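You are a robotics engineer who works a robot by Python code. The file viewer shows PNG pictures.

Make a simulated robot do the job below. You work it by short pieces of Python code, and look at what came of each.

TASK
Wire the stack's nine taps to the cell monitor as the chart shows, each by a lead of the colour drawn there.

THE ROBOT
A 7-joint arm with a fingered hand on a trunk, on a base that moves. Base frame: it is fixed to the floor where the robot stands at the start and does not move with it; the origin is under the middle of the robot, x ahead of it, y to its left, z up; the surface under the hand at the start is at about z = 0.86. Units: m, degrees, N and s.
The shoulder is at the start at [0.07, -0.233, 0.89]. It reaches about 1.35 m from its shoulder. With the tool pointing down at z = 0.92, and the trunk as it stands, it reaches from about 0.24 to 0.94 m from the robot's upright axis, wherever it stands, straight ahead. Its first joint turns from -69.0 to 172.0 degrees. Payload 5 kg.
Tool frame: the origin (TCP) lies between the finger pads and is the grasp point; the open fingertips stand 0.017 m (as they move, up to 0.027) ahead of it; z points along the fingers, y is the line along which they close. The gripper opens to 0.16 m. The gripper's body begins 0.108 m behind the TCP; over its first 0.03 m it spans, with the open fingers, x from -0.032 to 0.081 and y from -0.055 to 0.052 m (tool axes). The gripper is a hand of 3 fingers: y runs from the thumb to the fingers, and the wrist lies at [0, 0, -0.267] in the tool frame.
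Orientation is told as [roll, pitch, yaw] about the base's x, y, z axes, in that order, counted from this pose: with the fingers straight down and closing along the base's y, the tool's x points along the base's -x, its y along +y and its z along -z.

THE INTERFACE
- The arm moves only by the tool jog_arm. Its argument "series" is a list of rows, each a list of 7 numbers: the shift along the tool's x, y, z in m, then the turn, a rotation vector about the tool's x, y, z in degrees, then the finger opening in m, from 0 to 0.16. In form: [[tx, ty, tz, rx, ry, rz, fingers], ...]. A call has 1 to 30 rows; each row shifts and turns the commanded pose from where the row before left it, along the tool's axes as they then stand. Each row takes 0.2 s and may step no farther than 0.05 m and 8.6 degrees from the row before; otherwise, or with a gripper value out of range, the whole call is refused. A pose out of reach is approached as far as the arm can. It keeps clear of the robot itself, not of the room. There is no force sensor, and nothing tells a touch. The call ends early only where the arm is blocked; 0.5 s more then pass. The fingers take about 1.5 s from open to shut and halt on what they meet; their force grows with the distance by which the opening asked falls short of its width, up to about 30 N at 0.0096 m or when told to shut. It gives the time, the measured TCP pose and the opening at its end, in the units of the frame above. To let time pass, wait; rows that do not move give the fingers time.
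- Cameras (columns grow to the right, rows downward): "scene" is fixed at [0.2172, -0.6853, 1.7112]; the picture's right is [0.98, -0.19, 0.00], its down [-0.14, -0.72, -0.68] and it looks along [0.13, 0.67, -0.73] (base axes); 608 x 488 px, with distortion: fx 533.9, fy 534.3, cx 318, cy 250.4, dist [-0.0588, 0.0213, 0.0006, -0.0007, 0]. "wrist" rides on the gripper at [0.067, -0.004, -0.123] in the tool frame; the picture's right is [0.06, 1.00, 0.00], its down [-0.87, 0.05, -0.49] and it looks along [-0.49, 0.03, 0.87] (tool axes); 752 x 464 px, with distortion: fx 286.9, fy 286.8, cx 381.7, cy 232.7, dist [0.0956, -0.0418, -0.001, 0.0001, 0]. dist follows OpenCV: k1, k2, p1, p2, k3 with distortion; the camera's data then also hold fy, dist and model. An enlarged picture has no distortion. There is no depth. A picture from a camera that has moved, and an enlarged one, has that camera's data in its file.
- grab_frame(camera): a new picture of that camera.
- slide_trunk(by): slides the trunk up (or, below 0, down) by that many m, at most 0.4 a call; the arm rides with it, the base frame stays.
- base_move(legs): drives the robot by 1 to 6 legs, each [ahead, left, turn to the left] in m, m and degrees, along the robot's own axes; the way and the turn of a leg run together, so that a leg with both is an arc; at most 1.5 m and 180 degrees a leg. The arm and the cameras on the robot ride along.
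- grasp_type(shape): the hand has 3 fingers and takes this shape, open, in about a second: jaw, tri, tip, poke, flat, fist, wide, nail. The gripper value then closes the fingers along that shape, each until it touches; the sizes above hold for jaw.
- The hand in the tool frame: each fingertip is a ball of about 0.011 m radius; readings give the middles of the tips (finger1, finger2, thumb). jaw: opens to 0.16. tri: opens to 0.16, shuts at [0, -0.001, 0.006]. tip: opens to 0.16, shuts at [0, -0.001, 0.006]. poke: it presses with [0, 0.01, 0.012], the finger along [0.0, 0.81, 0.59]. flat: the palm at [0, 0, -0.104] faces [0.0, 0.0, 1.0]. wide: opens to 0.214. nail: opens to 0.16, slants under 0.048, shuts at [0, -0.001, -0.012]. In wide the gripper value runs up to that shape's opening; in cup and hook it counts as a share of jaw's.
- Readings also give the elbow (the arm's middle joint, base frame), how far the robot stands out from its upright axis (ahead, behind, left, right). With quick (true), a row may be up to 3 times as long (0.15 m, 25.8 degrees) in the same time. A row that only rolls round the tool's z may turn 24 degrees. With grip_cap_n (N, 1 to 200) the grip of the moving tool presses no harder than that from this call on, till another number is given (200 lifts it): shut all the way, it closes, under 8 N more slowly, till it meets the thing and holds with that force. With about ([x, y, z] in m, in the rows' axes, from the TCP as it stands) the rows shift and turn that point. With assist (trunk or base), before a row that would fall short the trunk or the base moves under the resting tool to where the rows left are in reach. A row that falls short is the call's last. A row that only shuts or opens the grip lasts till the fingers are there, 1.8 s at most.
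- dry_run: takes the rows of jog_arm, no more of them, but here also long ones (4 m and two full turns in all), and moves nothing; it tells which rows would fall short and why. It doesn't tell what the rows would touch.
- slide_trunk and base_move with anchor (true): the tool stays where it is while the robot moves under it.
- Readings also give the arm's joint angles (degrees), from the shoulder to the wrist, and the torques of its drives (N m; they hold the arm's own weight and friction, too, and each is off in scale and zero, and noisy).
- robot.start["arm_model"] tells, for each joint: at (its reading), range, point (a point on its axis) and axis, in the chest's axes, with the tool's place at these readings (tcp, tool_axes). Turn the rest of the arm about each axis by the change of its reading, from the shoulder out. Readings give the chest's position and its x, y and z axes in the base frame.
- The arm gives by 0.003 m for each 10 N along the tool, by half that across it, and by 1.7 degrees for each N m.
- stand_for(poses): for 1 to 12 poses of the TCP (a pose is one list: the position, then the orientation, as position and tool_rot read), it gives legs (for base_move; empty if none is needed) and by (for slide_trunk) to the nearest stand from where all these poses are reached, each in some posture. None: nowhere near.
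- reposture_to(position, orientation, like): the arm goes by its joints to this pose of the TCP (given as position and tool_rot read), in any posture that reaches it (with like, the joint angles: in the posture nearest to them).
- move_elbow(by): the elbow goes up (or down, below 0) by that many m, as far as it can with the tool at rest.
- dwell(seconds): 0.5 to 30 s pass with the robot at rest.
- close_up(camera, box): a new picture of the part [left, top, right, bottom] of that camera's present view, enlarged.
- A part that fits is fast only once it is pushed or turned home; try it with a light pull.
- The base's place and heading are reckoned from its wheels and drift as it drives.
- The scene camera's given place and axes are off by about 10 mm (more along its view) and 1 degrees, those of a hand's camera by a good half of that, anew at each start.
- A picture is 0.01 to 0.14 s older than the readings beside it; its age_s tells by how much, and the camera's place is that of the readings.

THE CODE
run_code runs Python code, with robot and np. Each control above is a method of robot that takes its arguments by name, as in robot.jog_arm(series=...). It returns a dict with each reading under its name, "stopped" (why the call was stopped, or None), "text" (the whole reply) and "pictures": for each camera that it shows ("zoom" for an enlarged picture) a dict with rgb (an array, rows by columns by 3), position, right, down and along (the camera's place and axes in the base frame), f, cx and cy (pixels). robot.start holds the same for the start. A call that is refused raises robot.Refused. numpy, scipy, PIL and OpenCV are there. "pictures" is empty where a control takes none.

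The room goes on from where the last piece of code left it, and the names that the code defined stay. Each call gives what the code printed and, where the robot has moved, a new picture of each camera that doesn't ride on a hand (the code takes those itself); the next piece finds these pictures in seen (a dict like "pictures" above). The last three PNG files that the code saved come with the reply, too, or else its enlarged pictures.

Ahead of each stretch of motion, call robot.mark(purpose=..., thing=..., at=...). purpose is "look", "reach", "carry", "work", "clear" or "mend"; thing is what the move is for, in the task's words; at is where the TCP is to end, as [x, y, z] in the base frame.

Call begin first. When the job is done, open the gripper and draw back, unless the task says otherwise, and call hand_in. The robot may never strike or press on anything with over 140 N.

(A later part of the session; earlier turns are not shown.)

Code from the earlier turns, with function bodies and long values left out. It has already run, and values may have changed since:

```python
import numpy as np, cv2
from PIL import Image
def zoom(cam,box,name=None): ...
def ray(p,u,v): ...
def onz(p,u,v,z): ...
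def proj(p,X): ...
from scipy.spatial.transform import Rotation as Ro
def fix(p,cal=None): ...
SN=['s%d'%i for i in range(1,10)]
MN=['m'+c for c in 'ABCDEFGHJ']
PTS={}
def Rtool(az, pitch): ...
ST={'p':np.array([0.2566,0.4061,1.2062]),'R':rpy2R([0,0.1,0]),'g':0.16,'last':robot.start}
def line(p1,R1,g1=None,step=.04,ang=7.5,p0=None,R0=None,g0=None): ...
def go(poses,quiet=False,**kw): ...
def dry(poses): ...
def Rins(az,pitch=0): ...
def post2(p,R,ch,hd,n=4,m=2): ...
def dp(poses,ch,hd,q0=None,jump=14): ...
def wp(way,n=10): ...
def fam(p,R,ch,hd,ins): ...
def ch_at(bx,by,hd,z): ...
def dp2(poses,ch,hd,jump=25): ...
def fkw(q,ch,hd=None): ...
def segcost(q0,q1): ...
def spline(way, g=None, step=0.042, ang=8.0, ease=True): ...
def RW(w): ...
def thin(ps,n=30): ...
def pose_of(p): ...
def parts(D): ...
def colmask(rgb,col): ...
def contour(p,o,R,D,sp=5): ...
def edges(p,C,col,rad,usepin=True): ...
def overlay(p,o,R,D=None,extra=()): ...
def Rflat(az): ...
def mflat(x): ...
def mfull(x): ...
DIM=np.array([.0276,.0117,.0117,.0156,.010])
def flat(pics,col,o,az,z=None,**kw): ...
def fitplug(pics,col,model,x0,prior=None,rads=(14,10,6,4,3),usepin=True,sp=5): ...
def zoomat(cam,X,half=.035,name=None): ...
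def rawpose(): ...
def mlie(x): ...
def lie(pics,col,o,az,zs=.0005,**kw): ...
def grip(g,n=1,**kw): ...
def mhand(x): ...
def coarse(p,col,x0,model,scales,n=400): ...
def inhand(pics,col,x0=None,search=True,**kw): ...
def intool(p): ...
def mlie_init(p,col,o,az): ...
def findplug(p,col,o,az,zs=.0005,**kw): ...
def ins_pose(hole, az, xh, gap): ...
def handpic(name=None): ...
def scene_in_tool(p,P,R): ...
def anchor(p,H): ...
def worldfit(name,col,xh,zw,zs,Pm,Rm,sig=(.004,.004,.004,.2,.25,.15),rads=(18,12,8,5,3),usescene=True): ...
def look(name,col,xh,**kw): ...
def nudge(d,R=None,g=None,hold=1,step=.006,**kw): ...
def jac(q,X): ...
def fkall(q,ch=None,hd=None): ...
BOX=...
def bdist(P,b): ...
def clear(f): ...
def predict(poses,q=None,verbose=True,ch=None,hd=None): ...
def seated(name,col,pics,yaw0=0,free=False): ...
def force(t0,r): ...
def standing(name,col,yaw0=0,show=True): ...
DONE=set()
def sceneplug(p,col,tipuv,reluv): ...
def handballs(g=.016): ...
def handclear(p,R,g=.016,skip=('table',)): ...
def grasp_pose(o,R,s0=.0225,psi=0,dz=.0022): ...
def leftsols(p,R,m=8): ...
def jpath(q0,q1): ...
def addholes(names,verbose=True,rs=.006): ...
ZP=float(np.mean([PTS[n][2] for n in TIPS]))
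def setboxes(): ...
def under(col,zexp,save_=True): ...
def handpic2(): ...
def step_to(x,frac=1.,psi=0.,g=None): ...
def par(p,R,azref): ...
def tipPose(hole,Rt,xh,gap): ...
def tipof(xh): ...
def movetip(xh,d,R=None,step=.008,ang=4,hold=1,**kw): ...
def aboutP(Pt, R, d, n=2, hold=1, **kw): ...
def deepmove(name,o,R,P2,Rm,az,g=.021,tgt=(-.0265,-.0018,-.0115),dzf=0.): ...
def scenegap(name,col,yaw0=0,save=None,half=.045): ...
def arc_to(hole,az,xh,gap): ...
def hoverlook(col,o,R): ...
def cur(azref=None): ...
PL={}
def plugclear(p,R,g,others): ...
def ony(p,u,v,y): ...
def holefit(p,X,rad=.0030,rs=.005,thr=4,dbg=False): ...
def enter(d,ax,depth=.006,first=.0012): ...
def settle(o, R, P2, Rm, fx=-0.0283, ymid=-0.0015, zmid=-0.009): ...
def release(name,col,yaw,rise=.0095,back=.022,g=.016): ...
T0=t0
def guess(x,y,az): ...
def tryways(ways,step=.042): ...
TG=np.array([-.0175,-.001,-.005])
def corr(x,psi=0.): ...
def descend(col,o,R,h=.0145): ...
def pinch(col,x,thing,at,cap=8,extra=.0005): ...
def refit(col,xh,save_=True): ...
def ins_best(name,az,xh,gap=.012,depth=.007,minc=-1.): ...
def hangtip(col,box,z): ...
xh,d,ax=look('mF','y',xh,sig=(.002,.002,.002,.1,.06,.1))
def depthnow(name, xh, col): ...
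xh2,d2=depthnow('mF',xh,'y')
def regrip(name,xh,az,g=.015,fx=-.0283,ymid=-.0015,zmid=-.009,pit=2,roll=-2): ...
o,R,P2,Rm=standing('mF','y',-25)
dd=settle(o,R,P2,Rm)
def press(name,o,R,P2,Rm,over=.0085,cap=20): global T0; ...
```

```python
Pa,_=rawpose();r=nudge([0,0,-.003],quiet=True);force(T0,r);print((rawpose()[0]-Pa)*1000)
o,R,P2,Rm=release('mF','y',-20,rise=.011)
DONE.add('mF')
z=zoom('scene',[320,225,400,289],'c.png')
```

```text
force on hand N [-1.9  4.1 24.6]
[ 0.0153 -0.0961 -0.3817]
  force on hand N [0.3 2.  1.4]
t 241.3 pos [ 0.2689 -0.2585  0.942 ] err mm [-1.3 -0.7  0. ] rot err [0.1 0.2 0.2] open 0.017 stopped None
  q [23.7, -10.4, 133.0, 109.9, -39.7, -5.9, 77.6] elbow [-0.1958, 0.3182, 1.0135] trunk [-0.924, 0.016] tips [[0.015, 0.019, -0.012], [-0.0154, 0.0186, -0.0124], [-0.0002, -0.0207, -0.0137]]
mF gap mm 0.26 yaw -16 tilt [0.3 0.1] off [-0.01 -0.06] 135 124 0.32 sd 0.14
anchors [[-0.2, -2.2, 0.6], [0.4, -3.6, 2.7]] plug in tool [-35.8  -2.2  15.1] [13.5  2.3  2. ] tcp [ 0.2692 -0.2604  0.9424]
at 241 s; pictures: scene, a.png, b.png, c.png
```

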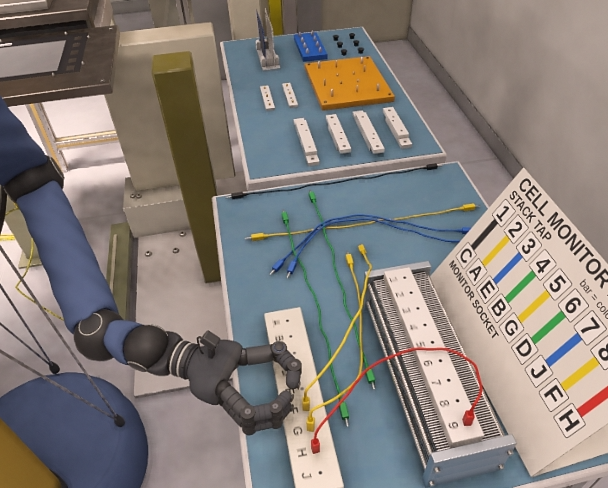

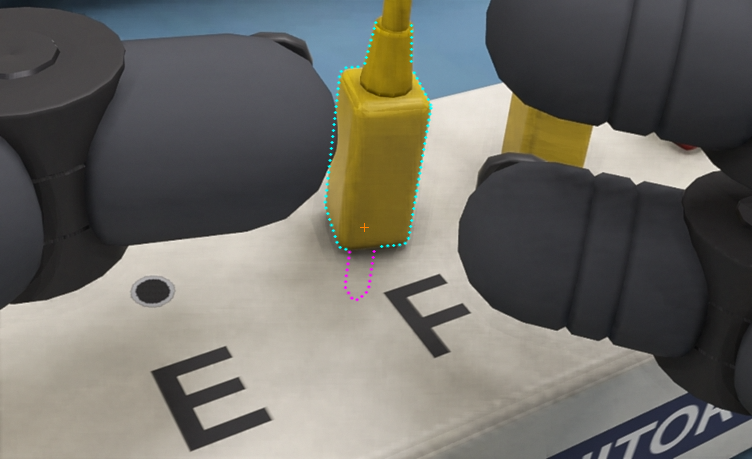

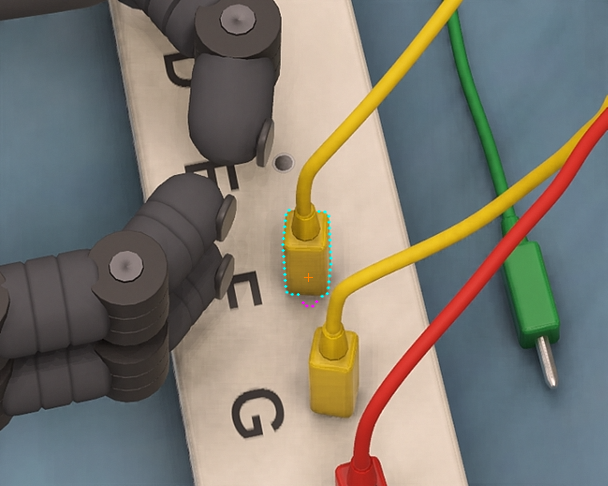

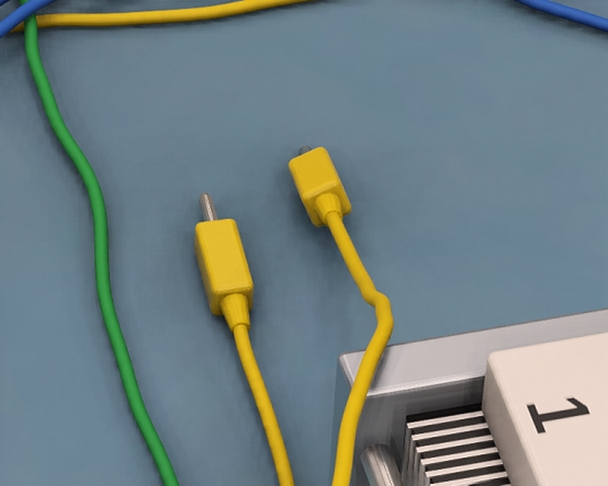

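```python
def mtilt(x):
    # front xyz, heading of the cord end, its rise, roll
    R=Rtool(np.degrees(x[3]),np.degrees(x[4]))@Ro.from_rotvec([x[5],0,0]).as_matrix();return np.array(x[:3]),R,DIM
def restz(x):
    o,R,_=mtilt(x);P=parts(DIM);return (o+np.r_[P[0],P[2]]@R.T)[:,2].min()
def tiltfit(pics,col,o,az,pits=(0,10,20,30),rolls=(0,),zs=.0005,rads=(12,8,5,3),sp=4,zrest=None):
    best=None;zr=ZP-.00585 if zrest is None else zrest
    for pt in pits:
      for ro in rolls:
        x0=np.r_[o,np.radians([az,pt,ro])];x0[2]+=zr-restz(x0)
        x0[:2]=x0[:2]+((x0[2]-o[2])*(o-pics[0]['position'])/(o-pics[0]['position'])[2])[:2]
        try: x,info=fitplug(pics,col,mtilt,x0,prior=lambda x:[(restz(x)-zr)/zs,(x[5]-x0[5])/.3,(x[4]-x0[4])/.3],rads=rads,sp=sp)
        except Exception as e: continue
        if best is None or info['inl']-info['med']>best[1]['inl']-best[1]['med']: best=(x,info)
    x,info=best;print(col,'front',np.round(x[:3],4),'az,pitch,roll',np.round(np.degrees(x[3:]),1),info['n'],info['inl'],info['med'],'sd',np.round(info['sd'][:3]*1000,1),np.round(np.degrees(info['sd'][3:]),1))
    return x
zs=fix(z);o0=onz(zs,309,163,ZP+.002)
xt=tiltfit([zs],'y',o0,-88);o,R,_=mtilt(xt);Image.fromarray(overlay(zs,o,R)).save('a.png')
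PL['Y2b']=sceneplug(zs,'y',(205,193),(241,328))
```

```text
y front [0.4762 0.1018 0.8681] az,pitch,roll [-96.3  24.4  17.9] 50 48 0.34 sd [0.2 0.7 0.5] [0.7 1.  1.7]
y front [0.443  0.0848 0.8667] az -93.4 pitch 0.9 101 98 0.25
at 241 s; pictures: a.png
```

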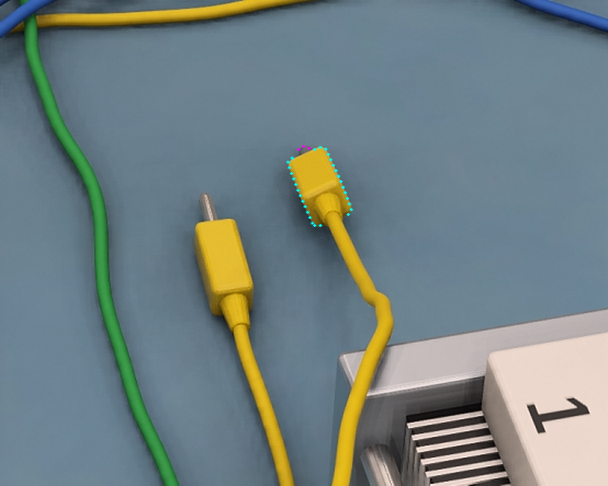

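```python
def setplugbox():
    for k,N in (('mplugs',MN),('splugs',SN)):
        P=np.array([PTS[n] for n in N if n in DONE])
        if len(P): BOX[k]=(P.min(0)-[.008,.008,0],P.max(0)+[.008,.008,.04])
setplugbox()
def grasp_tilt(o,R,pit):
    az=np.degrees(np.arctan2(R[1,0],R[0,0]));Rt=Rtool(az,pit)
    return o-Rt@TG,Rt,az
pg,Rg,azg=grasp_tilt(o,R,17);print(pg,azg,plugclear(pg,Rg,.019,['Y2b']),handclear(pg,Rg,.019),(pg+handballs(.019)[:,:3]@Rg.T)[:,2].min())
c=cur(-30);hv=pg-Rg[:,2]*.06
way=[c,[.262,-.24,1.02,-34,80,-1,.018],[.33,-.08,1.10,-60,50,0,.019],[.45,.09,1.03,-90,22,0,.019],[*hv,azg,17,0,.019]]
ps=spline(way);t=dry(thin(ps));print(len(ps),t);q=predict(ps)
if t.startswith('every'):
    robot.mark(purpose="reach",thing="yellow lead's free plug, for tap 8",at=[float(v) for v in pg])
    r=go(ps)
    zw=zoomat('wrist',o+R[:,0]*.012,.04)
    xt=tiltfit([zw],'y',o,azg,pits=(18,24,30),rolls=(18,));o,R,_=mtilt(xt);Image.fromarray(overlay(zw,o,R)).save('a.png')
```

```text
[0.4732 0.0838 0.8684] -96.29011321584251 {'Y2b': 0.4} [('stack', 87.5), ('strip', 103.6), ('monitor', 170.0)] 0.8755048681923139
16 every row is in reach
fingertips at the last pose, as now bent (base frame): [[0.454, 0.092, 0.942], [0.457, 0.121, 0.933], [0.495, 0.103, 0.939]]
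pred q [ 95.  24. 129.  93.  36.  14.  40.] E [0.24 0.42 1.55] P5 [0.468 0.194 1.273] end (161, 'table') worst (96, 'monitor')
t 245.1 pos [0.4748 0.1013 0.927 ] err mm [-0.3  0.   1.2] rot err [0.1 0.2 0. ] open 0.0188 stopped None
  q [75.5, 14.6, 107.9, 90.4, 65.9, -0.6, 54.5] elbow [0.169, 0.477, 1.3901] trunk [-0.924, 0.016] tips [[0.0147, 0.0202, -0.0119], [-0.0153, 0.0197, -0.012], [-0.0001, -0.0221, -0.0121]]
y front [0.4773 0.1027 0.868 ] az,pitch,roll [-97.   24.2  21.4] 149 134 0.24 sd [0.  0.1 0.5] [0.2 0.8 1.2]
at 245 s; pictures: scene, a.png
```

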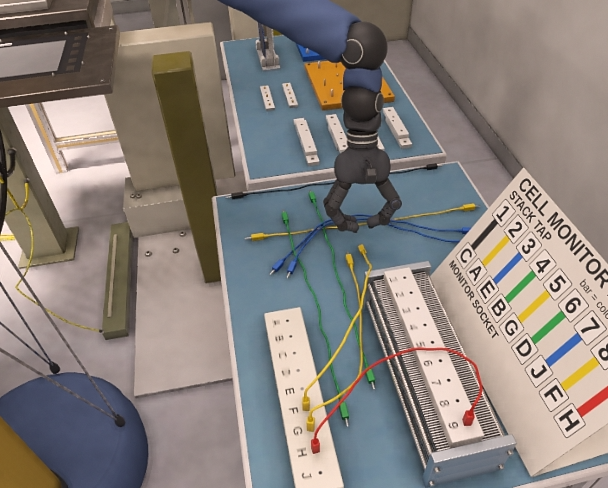

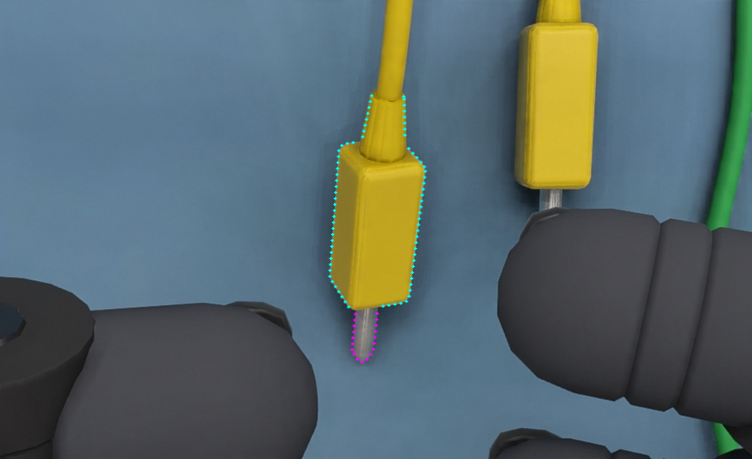

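```python
def inhand_free(col,x0,save_=True):
    zt=handpic2();best=None;x0=np.array(x0,float)
    for dx,dy in ((0,0),(.002,0),(-.002,0),(0,.002),(0,-.002)):
        xi=x0+[dx,dy,0,0,0,0]
        x,info=fitplug([zt],col,mhand,xi,prior=lambda x:(x-x0)/np.array([.004,.004,.0015,.1,.04,.15]))
        if best is None or info['inl']>best[1]['inl']: best=(x,info)
        if info['inl']>.85*info['n'] and info['n']>90: break
    x,info=best;print(col,'in hand',np.round(x[:3]*1000,1),np.round(np.degrees(x[3:]),1),info['n'],info['inl'],info['med'])
    if save_: Image.fromarray(overlay(zt,*mhand(x))).save('a.png')
    return x
def yawof(x):
    R=mhand(x)[1];return np.degrees(np.arctan2(R[1,0],R[0,0]))
def corr(x,psi=0.):
    o,R,_=mhand(x);c=o+R[:,0]*(-TG[0]);zlow=max(o[2],(o+R[:,0]*DIM[0])[2])
    return np.array([c[0],c[1]-TG[1],zlow-TG[2]]),yawof(x)-psi
def approach(col,o,R,pit=0,h=.0145,frac=.9):
    pg,Rg,azg=grasp_tilt(o,R,pit);Pm,Rm=rawpose();off=ST['p']-Pm;p1=pg-Rg[:,2]*h
    ps=line(p1+off,Rg,step=.025,ang=4);go(ps+[ps[-1]],quiet=True)
    x0=np.r_[Rg.T@(o-p1),Ro.from_matrix(Rg.T@R).as_rotvec()]
    x=inhand_free(col,x0);d,yaw=corr(x);print('corr',np.round(d*1000,1),round(yaw,1))
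    if np.abs(d[:2]).max()>.006 or abs(d[2]-h)>.005 or abs(yaw)>8: print('CHECK');return x
    r=step_to(x,frac=frac);x0=x.copy();x0[:3]-=d*[1,1,frac]
    x=inhand_free(col,x0);d,yaw=corr(x);print('corr',np.round(d*1000,1),round(yaw,1),r['stopped']);return x
x=approach('y',o,R,17)
```

```text
y in hand [-16.8  -1.2   9. ] [22.   6.6 -1.1] 149 121 0.25
corr [ 0.6 -0.2 14. ] 0.2
y in hand [-18.   -0.5  -3.7] [22.   6.2 -1. ] 155 127 0.25
corr [-0.6  0.6  1.3] 0.2 None
at 247 s; pictures: scene, a.png
```

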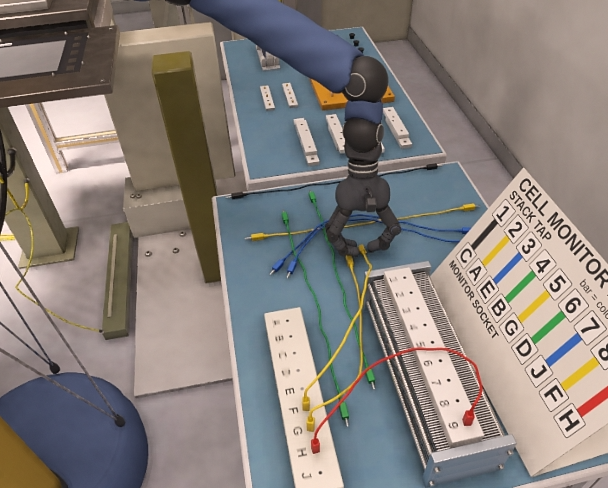

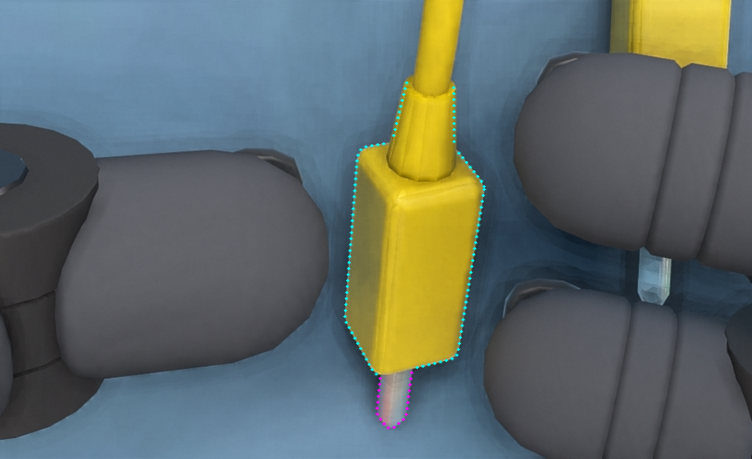

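```python
TG=np.array([-.0165,-.001,-.005])
def pinch(col,x,thing,at,cap=8,extra=.0005):
    d,yaw=corr(x);d[2]+=extra
    p=ST['p']+ST['R']@d
    go([(p,ST['R'],ST['g'])],quiet=True)
    r=grip(0.,grip_cap_n=cap,quiet=True)
    x1=np.array([-.0168,-.003,-.0055,.08+x[3]*.5,x[4],.1])
    robot.mark(purpose="carry",thing=thing,at=[float(v) for v in at])
    p0=ST['p'].copy();r=go([(p0+[0,0,h],ST['R'],0.) for h in (.006,.014,.024)])
    return refit(col,x1)
def refit(col,xh,save_=True):
    zt=handpic2();best=None
    for dp in (0,-.08,.08):
      for dr in (0,.15):
        x0=np.array(xh,float);x0[4]+=dp;x0[3]+=dr;x0[2]=np.clip(x0[2],-.007,-.004)
        x,info=fitplug([zt],col,mhand,x0,prior=lambda x:(x-x0)/np.array([.004,.004,.001,.15,.12,.15]))
        if best is None or info['inl']-5*info['med']>best[1]['inl']-5*best[1]['med']: best=(x,info)
    x,info=best;print(col,'in hand',np.round(x[:3]*1000,1),np.round(np.degrees(x[3:]),1),'tip',np.round(tipof(x)*1000,1),info['n'],info['inl'],info['med'])
    if save_: Image.fromarray(overlay(zt,*mhand(x))).save('a.png')
    return x
xh=pinch('y',x,"yellow lead to tap 8",PTS['s8']+[0,0,.04])
```

```text
t 250.1 pos [0.4722 0.085  0.8906] err mm [-1.5 -1.2 -0.8] rot err [0.1 0.2 0. ] open 0.0079 stopped None
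  q [72.9, 16.0, 110.4, 87.9, 64.1, -2.1, 56.1] elbow [0.1766, 0.4612, 1.3641] trunk [-0.924, 0.016] tips [[0.0149, 0.0122, -0.0121], [-0.0159, 0.014, -0.0129], [-0.0001, -0.0166, -0.0137]]
y in hand [-17.2  -2.2  -5.4] [9.5 7.5 1.5] tip [-32.7  -2.8  -3.5] 104 93 0.31
at 250 s; pictures: scene, a.png
```

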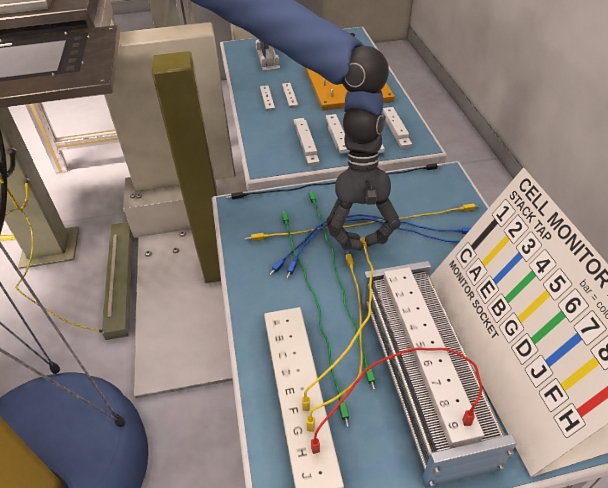

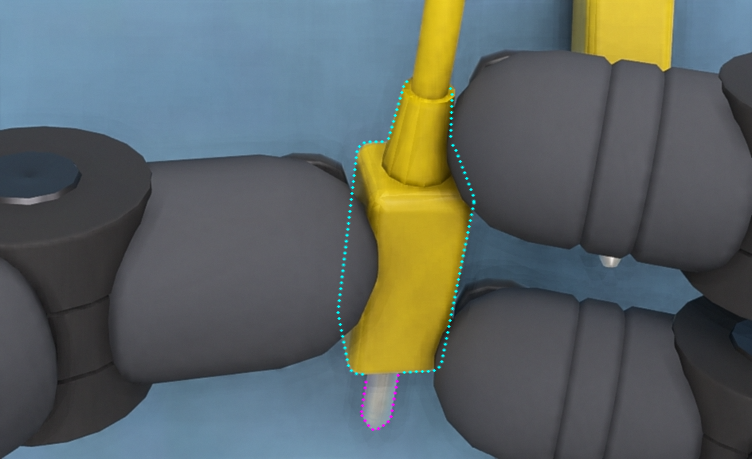

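```python
ph,Rh=ins_best('s8',150,xh);e=par(ph,Rh,-30);print(e)
c=cur(-95)
way=[c,[.455,.04,1.02,-95,24,0,0.],[.41,-.13,1.18,-85,44,0,0.],[.39,-.29,1.2,-72,62,0,0.],[.41,-.37,1.125,-55,75,0,0.],[.475,-.36,1.07,-37,80,0,0.],e[:6]+[0.]]
ps=spline(way,step=.036);t=dry(thin(ps));print(len(ps),t);q=predict(ps)
predict([(ph-[0,0,.025],Rh)],q)
```

```text
tilt 0.2 pitch 7.5 roll -2.0 [('strip', 1.0), ('s9', 5.0), ('stack', 15.0)]
[0.5075896967104822, -0.34392765644999057, 1.0145027230569115, -30.0, 82.50000000000001, -1.9999999999999996, 0.0]
24 every row is in reach
fingertips at the last pose, as now bent (base frame): [[0.492, -0.349, 1.032], [0.487, -0.35, 1.002], [0.502, -0.323, 1.016]]
pred q [ 16.   7. 112.  99. -19. -22.  74.] E [-0.06  0.18  1.  ] P5 [ 0.204 -0.159  1.027] end (57, 'stack') worst (57, 'stack')
pred q [ 16.   7. 113.  96. -19. -19.  74.] E [-0.06  0.18  1.  ] P5 [ 0.203 -0.159  1.006] end (37, 'stack') worst (37, 'stack')
at 250 s; pictures: scene
```

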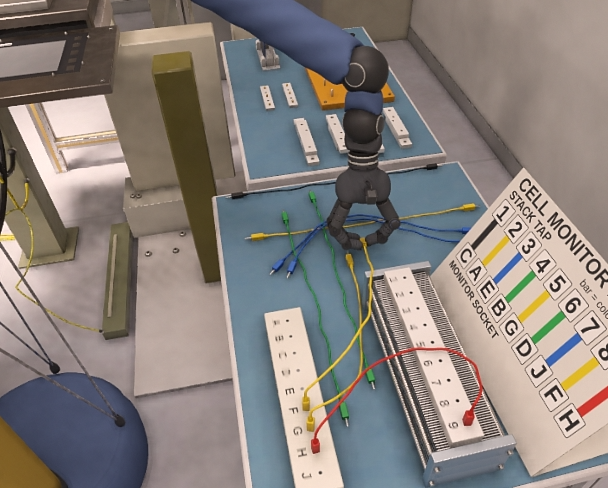

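```python
robot.mark(purpose="carry",thing="yellow lead to tap 8",at=[float(v) for v in ph])
r=go(ps);print(clear(fkall(np.array(r['joint angles']))))
xh,d,ax=look('s8','y',xh,sig=(.002,.002,.002,.1,.06,.1))
```

```text
t 255.4 pos [ 0.5089 -0.3448  1.0131] err mm [ 1.3 -0.9 -1.4] rot err [ 0.1  0.1 -0.3] open 0.0079 stopped None
  q [17.0, 8.0, 112.8, 98.5, -19.0, -22.4, 73.2] elbow [-0.057, 0.1823, 1.0039] trunk [-0.924, 0.016] tips [[0.0149, 0.0122, -0.0121], [-0.0159, 0.014, -0.0129], [-0.0001, -0.0166, -0.0137]]
(59, 'stack')
hand [-17.1  -2.5  -4.9] [8.5 8.1 2.8] (wrist only [-17.4  -2.5  -4.5] [9.1 7.6 2.9] ) 83 76 0.32 anchor [ 0.  -2.6  1.2] sd [0.2 0.1 0.3]
tip-hole mm [ 1.3 -3.7 10.2] front-hole [ 1.2 -4.  25.7] lean deg [-0.7 -1.1] tcp [ 0.5082 -0.3478  1.0126]
at 256 s; pictures: scene, a.png, b.png
```

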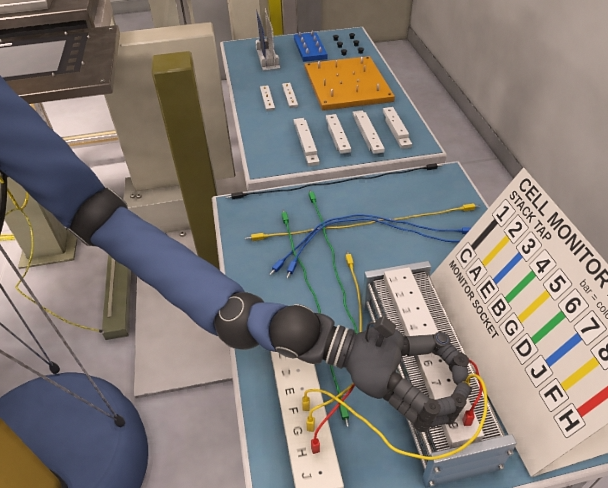

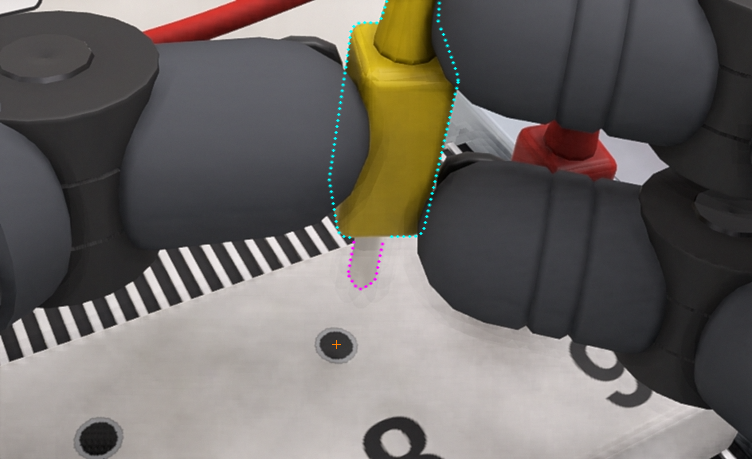

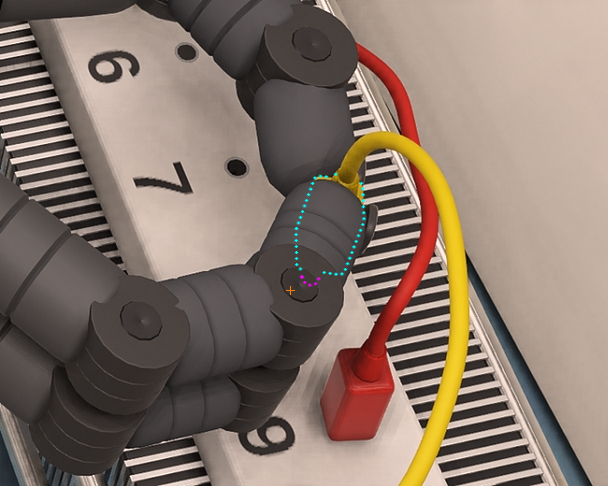

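```python
r=movetip(xh,-d+ax*.0028)
xh,d,ax=look('s8','y',xh,sig=(.001,.001,.0007,.1,.04,.1))
```

```text
t 256.6 pos [ 0.5057 -0.3416  1.0061] err mm [-0.5 -1.3 -1.1] rot err [ 0.1  0.2 -0. ] open 0.0069 stopped None
  q [17.4, 7.7, 113.4, 98.3, -19.8, -21.9, 72.8] elbow [-0.0563, 0.1873, 1.0021] trunk [-0.924, 0.016] tips [[0.0149, 0.0122, -0.0121], [-0.0151, 0.0138, -0.0118], [-0.0001, -0.0166, -0.0137]]
hand [-17.3  -2.5  -4.4] [8.9 7.4 3.1] (wrist only [-17.1  -2.5  -4.6] [8.3 7.5 3. ] ) 72 64 0.4 anchor [ 0.7 -2.4  1.7] sd [0.2 0.1 0.3]
tip-hole mm [-0.8  0.8  3.6] front-hole [-0.9  0.4 19.2] lean deg [-0.4 -1.7] tcp [ 0.5057 -0.3433  1.0063]
at 257 s; pictures: scene, a.png, b.png
```

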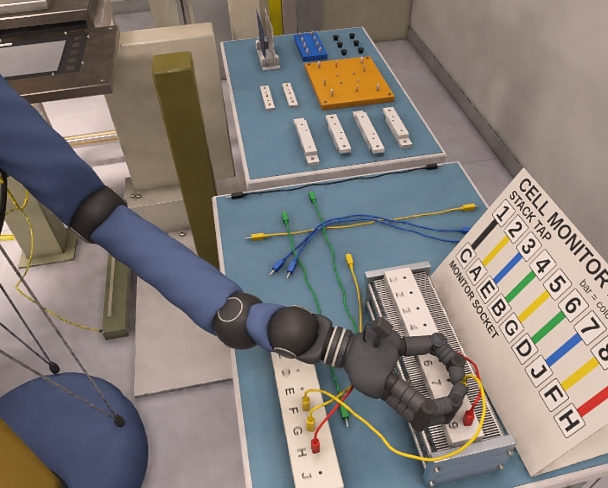

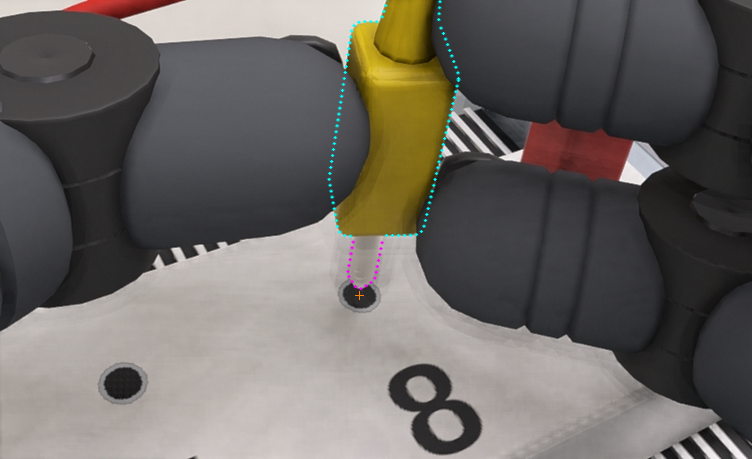

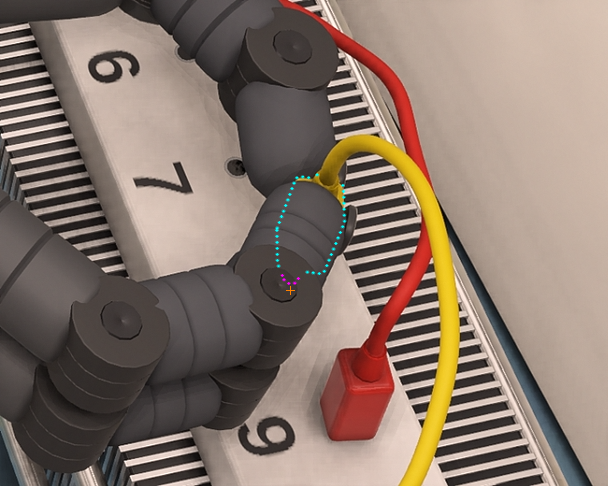

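```python
robot.mark(purpose="work",thing="yellow plug into tap 8",at=[.506,-.342,.998])
r=enter(d,ax,depth=.008)
xh2,d2=depthnow('s8',xh,'y')
```

```text
t 257.4 pos [ 0.5036 -0.3416  0.997 ] err mm [-3.5 -0.7  1.5] rot err [0.  0.1 0.1] open 0.0059 stopped None
  q [17.1, 7.5, 113.5, 97.3, -19.8, -20.7, 72.7] elbow [-0.0591, 0.1834, 1.0016] trunk [-0.924, 0.016] tips [[0.0147, 0.0125, -0.0122], [-0.0151, 0.0138, -0.0118], [0.0001, -0.0155, -0.0134]]
  force on hand N [-0.8 -0.1  3.7]
hand [-16.2  -2.6  -4.3] [8.2 7.3 3.7] tip-hole [-0.3  0.8 -6. ] lean [-0.6 -2.2] anchor [ 0.1 -2.1  0.5] 47 43
at 257 s; pictures: scene, a.png
```

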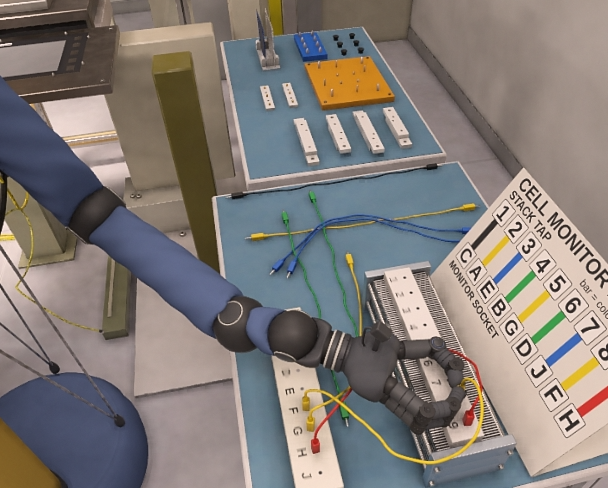

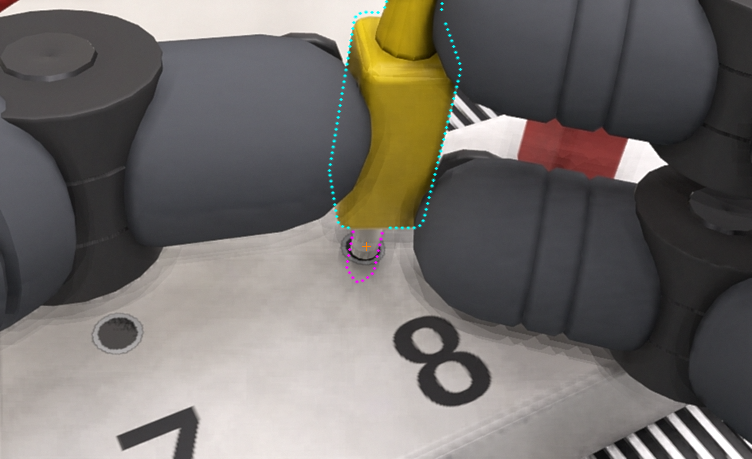

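```python
r=go(regrip('s8',xh2,150,fx=-.0293,ymid=0.,zmid=-.0085,pit=6,roll=-2))
o,R,P2,Rm=standing('s8','y',-25);dd=settle(o,R,P2,Rm);print(dd)
```

```text
move [ 3.5 -0.3 12.9] [('s9', 5.4), ('strip', 14.1)]
t 258.7 pos [ 0.5094 -0.341   1.0072] err mm [-1.2  0.2 -1.3] rot err [-0.   0.2  0.1] open 0.0134 stopped None
  q [17.2, 7.7, 113.3, 97.5, -20.0, -19.7, 72.8] elbow [-0.0569, 0.1837, 1.0022] trunk [-0.924, 0.016] tips [[0.0145, 0.0181, -0.0121], [-0.015, 0.0182, -0.0118], [-0.0002, -0.0195, -0.013]]
s8 gap mm 9.06 yaw -24 tilt [ 1.  -0.9] off [0.18 0.15] 108 93 0.37 sd 0.55
anchors [[-0.3, -1.2, 0.0], [-0.9, -1.0, -0.1]] plug in tool [-28.4  -1.3  -6.8] [6.2 6.5 3. ] tcp [ 0.51   -0.3438  1.0071]
[-0.0008 -0.0012  0.    ]
at 259 s; pictures: scene, a.png, b.png
```

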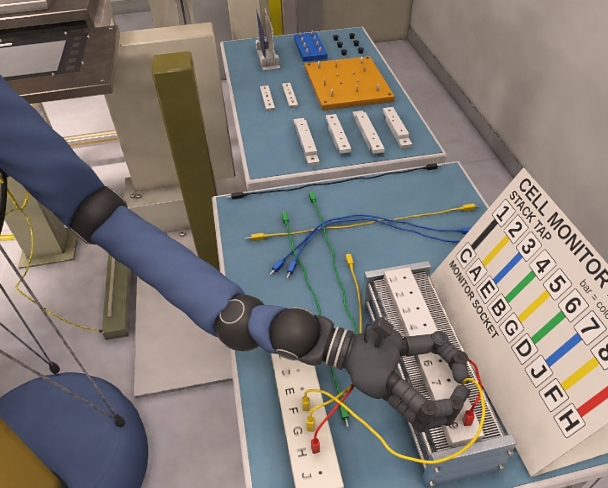

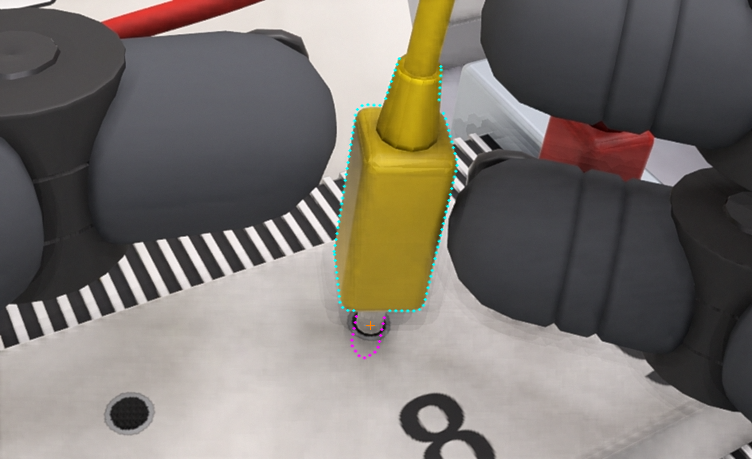

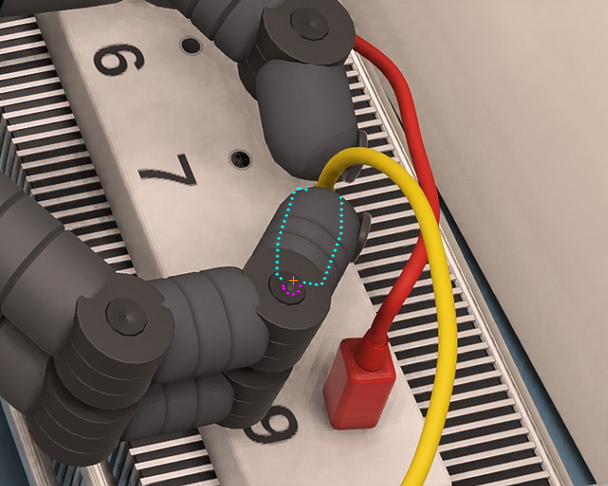

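```python
F,tr=press('s8',o,R,P2,Rm,over=.0105)
```

```text
t 262.8 pos [ 0.5085 -0.3425  0.9996] err mm [-1.6 -0.6 10.7] rot err [-0.2  0.  -0.1] open 0.0013 stopped None
  q [16.8, 7.8, 113.5, 96.0, -20.1, -18.3, 72.6] elbow [-0.0598, 0.1787, 1.0002] trunk [-0.924, 0.016] tips [[0.0157, 0.0047, -0.013], [-0.0156, 0.0125, -0.0122], [-0.0003, -0.0155, -0.0145]]
  force on hand N [-2.3  3.5 20.8]
gap 9.1 travel [ 0.8  0.9 -8.8]
at 263 s; pictures: scene, c.png
```

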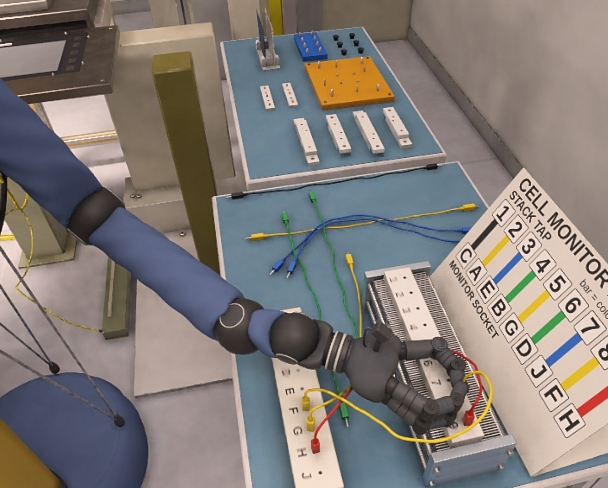

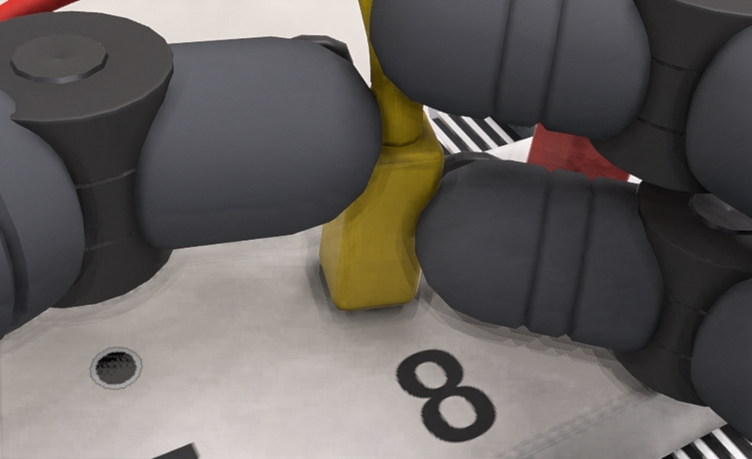

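```python
Pa,_=rawpose();r=nudge([0,0,-.003],quiet=True);force(T0,r);print((rawpose()[0]-Pa)*1000)
o,R,P2,Rm=standing('s8','y',-25)
```

```text
force on hand N [-3.7  5.  28.4]
[ 0.1641 -0.0248 -0.3239]
s8 gap mm 0.3 yaw -16 tilt [ 0.4 -0.2] off [-0.12 -0.15] 56 54 0.49 sd 0.32
anchors [[0.5, -2.2, 0.9]] plug in tool [-28.3  -3.   -5.9] [14.3  6.3  1.8] tcp [ 0.5083 -0.3448  0.9984]
at 264 s; pictures: scene, a.png, b.png
```

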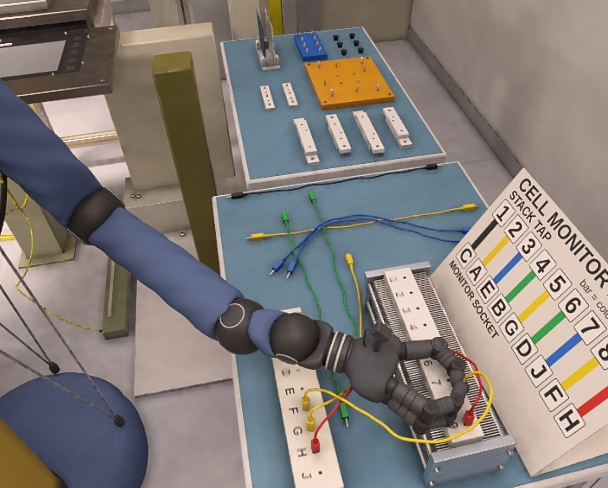

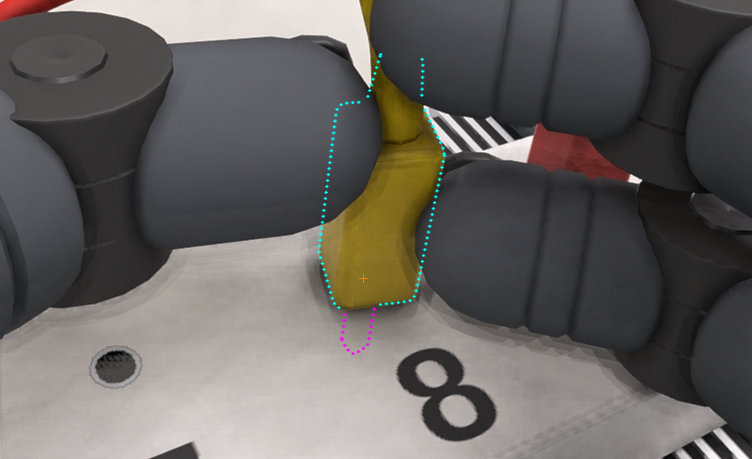

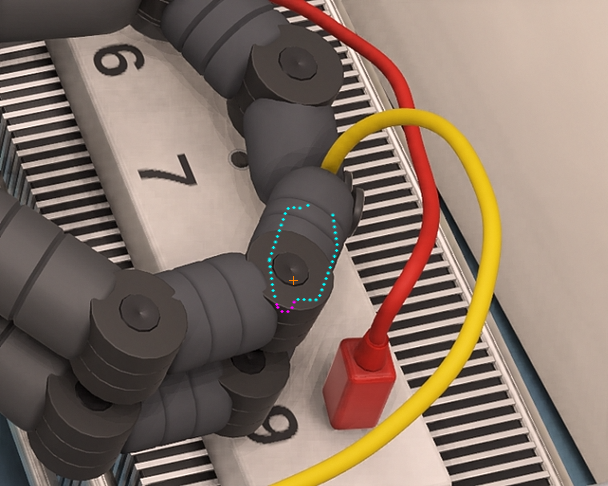

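```python
o,R,P2,Rm=release('s8','y',-16,rise=.0155)
DONE.add('s8');setplugbox()
z1=zoom('scene',[255,225,335,289],'c.png')
```

```text
force on hand N [-0.1  1.5  1. ]
t 266.4 pos [ 0.49   -0.3305  1.0104] err mm [-1.2  0.5  1. ] rot err [-0.1  0.2 -0.1] open 0.0165 stopped None
  q [17.3, 5.7, 113.5, 100.0, -20.4, -20.0, 73.7] elbow [-0.0719, 0.1952, 0.9968] trunk [-0.924, 0.016] tips [[0.0155, 0.0192, -0.0118], [-0.0152, 0.018, -0.0114], [-0.0001, -0.0197, -0.0124]]
s8 gap mm -0.04 yaw -16 tilt [ 0.6 -0.2] off [-0.18 -0.16] 138 128 0.29 sd 0.16
anchors [[0.5, -2.0, 1.0]] plug in tool [-36.7  -2.5  16.7] [13.9  6.3  2. ] tcp [ 0.49   -0.3334  1.0088]
at 266 s; pictures: scene, a.png, b.png, c.png
```

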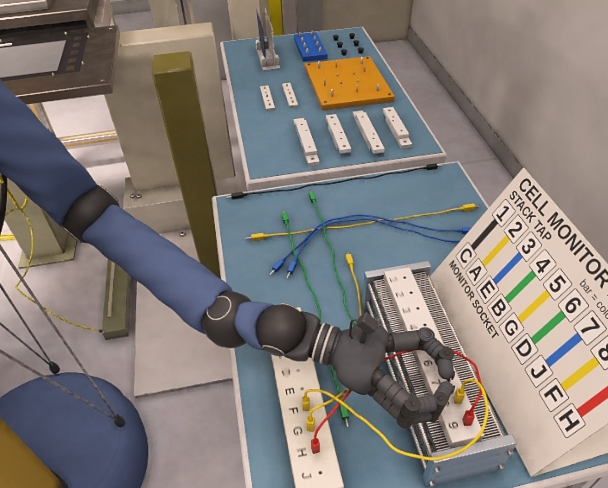

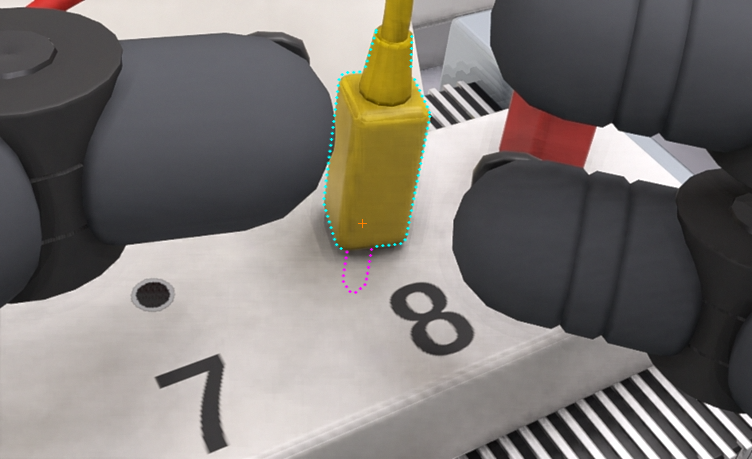

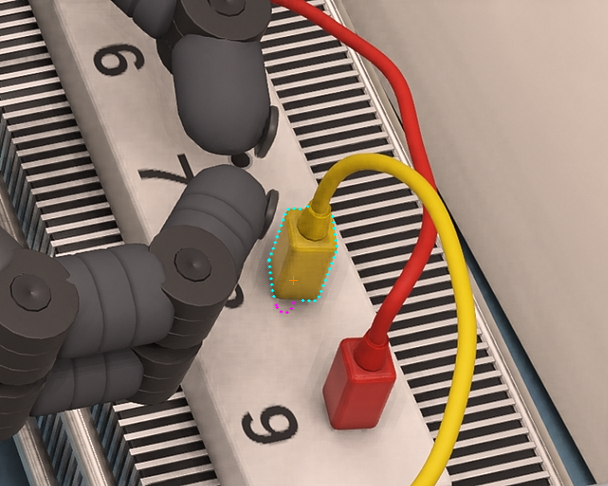

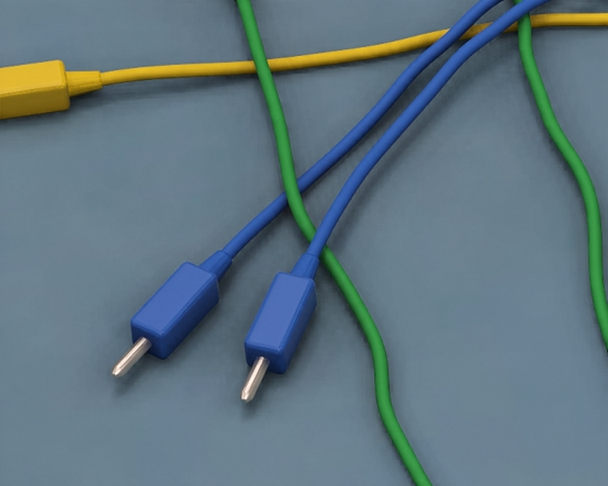

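```python
zs=fix(z1)
PL['B1w']=sceneplug(zs,'b',(113,375),(227,250))
PL['B2w']=sceneplug(zs,'b',(244,400),(314,254))
G=np.array([onz(zs,u,v,.863) for u,v in [(305,225),(330,262),(352,295),(372,330),(381,365),(384,400),(398,438),(423,480)]])
for k in ('B1w','B2w'):
    o,R=PL[k];print(k,'green cord (along, to fingers side) mm',np.round(((G-o)@R)[:,:2]*1000).tolist())
o,R=PL['B2w'];o1,R1=PL['B1w'];print('B1 in B2',np.round((np.array([o1,o1+R1[:,0]*.0276])-o)@R*1000,1))
for k,oth in (('B1w','B2w'),('B2w','B1w')):
    o,R=PL[k]
    for dz in (.002,-.005):
        for g in (.008,.012,.016):
            pg,azg=grasp_pose(o,R,s0=.0165,dz=dz);B=handballs(g);P=pg+B[:,:3]@Rtool(azg,0).T
            Gd=np.concatenate([np.linspace(a,b,6) for a,b in zip(G[:-1],G[1:])])
            cg=(np.linalg.norm(P[:,None]-Gd[None],axis=2)-B[:,3:4]-.002).min()
            print(k,dz,g,plugclear(pg,Rtool(azg,0),g,[oth]),'green',round(cg*1000,1))
z=zoom('scene',[400,195,500,275],'b.png')
```

```text
b front [0.2805 0.0796 0.8666] az 46.3 pitch -1.8 113 106 0.26
b front [0.3111 0.0657 0.8666] az 60.2 pitch 0.7 108 103 0.26
B1w green cord (along, to fingers side) mm [[62.0, 12.0], [54.0, 26.0], [46.0, 38.0], [38.0, 50.0], [28.0, 59.0], [18.0, 67.0], [8.0, 78.0], [-1.0, 91.0]]
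B2w green cord (along, to fingers side) mm [[54.0, -7.0], [43.0, 4.0], [33.0, 15.0], [22.0, 24.0], [10.0, 31.0], [-2.0, 36.0], [-14.0, 44.0], [-26.0, 55.0]]
B1 in B2 [[ -3.3 -33.5  -0. ]
 [ 23.5 -26.9   1.2]]
B1w 0.002 0.008 {'B2w': -1.1} green 15.8
B1w 0.002 0.012 {'B2w': -2.2} green 15.3
B1w 0.002 0.016 {'B2w': -3.0} green 14.6
B1w -0.005 0.008 {'B2w': -8.0} green 10.1
B1w -0.005 0.012 {'B2w': -8.2} green 9.5
B1w -0.005 0.016 {'B2w': -8.2} green 8.7
B2w 0.002 0.008 {'B1w': -0.3} green 5.1
B2w 0.002 0.012 {'B1w': -1.2} green 5.1
B2w 0.002 0.016 {'B1w': -1.7} green 5.2
B2w -0.005 0.008 {'B1w': -7.2} green -1.9
B2w -0.005 0.012 {'B1w': -7.2} green -1.9
B2w -0.005 0.016 {'B1w': -8.4} green -1.8
at 266 s; pictures: b.png
```

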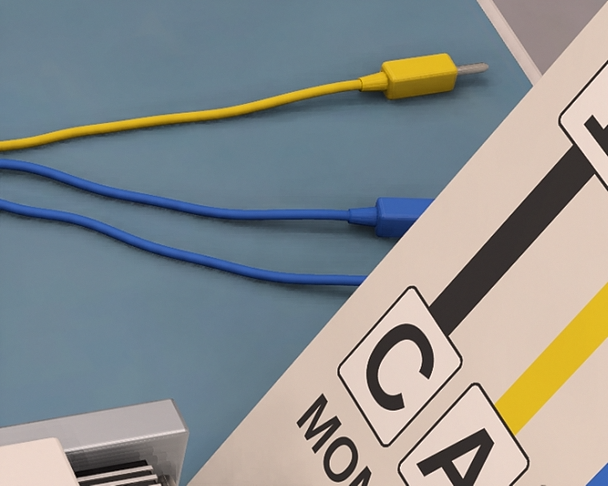

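```python
o,R=PL['B2w'];pg,azg=grasp_pose(o,R,s0=.016,dz=.0022)
c=cur(-30)
way=[c,[.47,-.31,1.08,-33,76,-4,.015],[.42,-.15,1.14,-45,46,-45,.013],[.335,.05,1.04,-50,8,-98,.012],[pg[0],pg[1],.925,-50,0,-50-azg,.012]]
ps=spline(way);t=dry(thin(ps));print(len(ps),t);q=predict(ps)
if t.startswith('every'):
    robot.mark(purpose="reach",thing="blue lead for tap 7 and socket J",at=[float(v) for v in pg])
    r=go(ps);o,R=hoverlook('b',o,R)
```

```text
20 every row is in reach
fingertips at the last pose, as now bent (base frame): [[0.342, 0.083, 0.937], [0.326, 0.057, 0.937], [0.301, 0.089, 0.938]]
pred q [  73.   14.  113.  112.   79.  -22. -126.] E [0.17 0.47 1.37] P5 [0.351 0.094 1.279] end (164, 'stack') worst (96, 'mplugs')
t 271.7 pos [0.3203 0.078  0.9233] err mm [ 1.2 -1.6 -1.7] rot err [-0.2  0.  -0.3] open 0.0121 stopped None
  q [81.3, 18.4, 118.0, 113.3, 69.4, -17.6, -128.3] elbow [0.1994, 0.4619, 1.4351] trunk [-0.924, 0.016] tips [[0.0158, 0.0168, -0.0118], [-0.0153, 0.0168, -0.0105], [-0.0003, -0.0188, -0.0132]]
b front [0.31   0.0678 0.8667] az 59.0 pitch 2.9 125 111 0.5
at 272 s; pictures: scene, a.png
```

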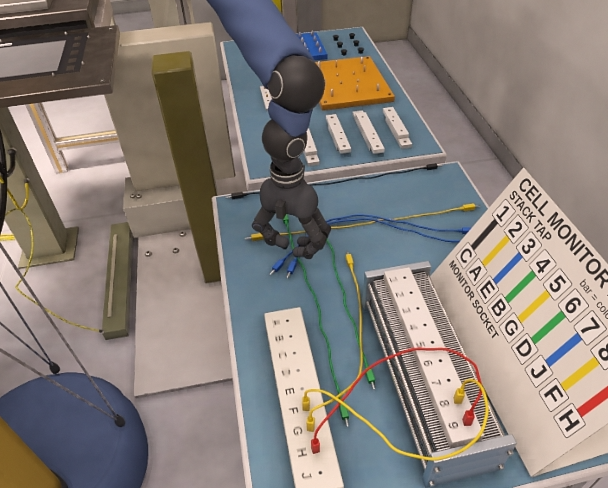

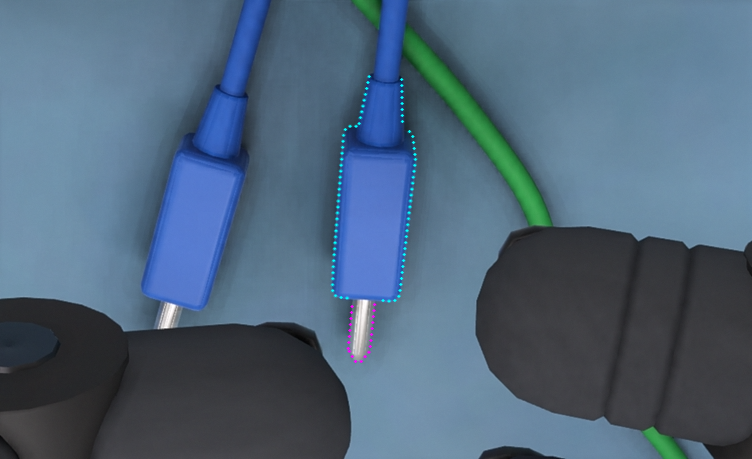

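```python
TGD=TG.copy();TG=np.array([-.016,-.0018,.0022])
x=approach('b',o,R,0,h=.009,frac=.9)
```

```text
b in hand [-15.4   0.7  12.6] [-2.3  3.8 -0.2] 138 110 0.5
corr [ 0.5  2.4 10.4] -0.2
b in hand [-16.5  -2.5   4.3] [-0.1  3.8 -0.6] 132 110 0.59
corr [-0.5 -0.9  2.1] -0.6 None
at 273 s; pictures: scene, a.png
```

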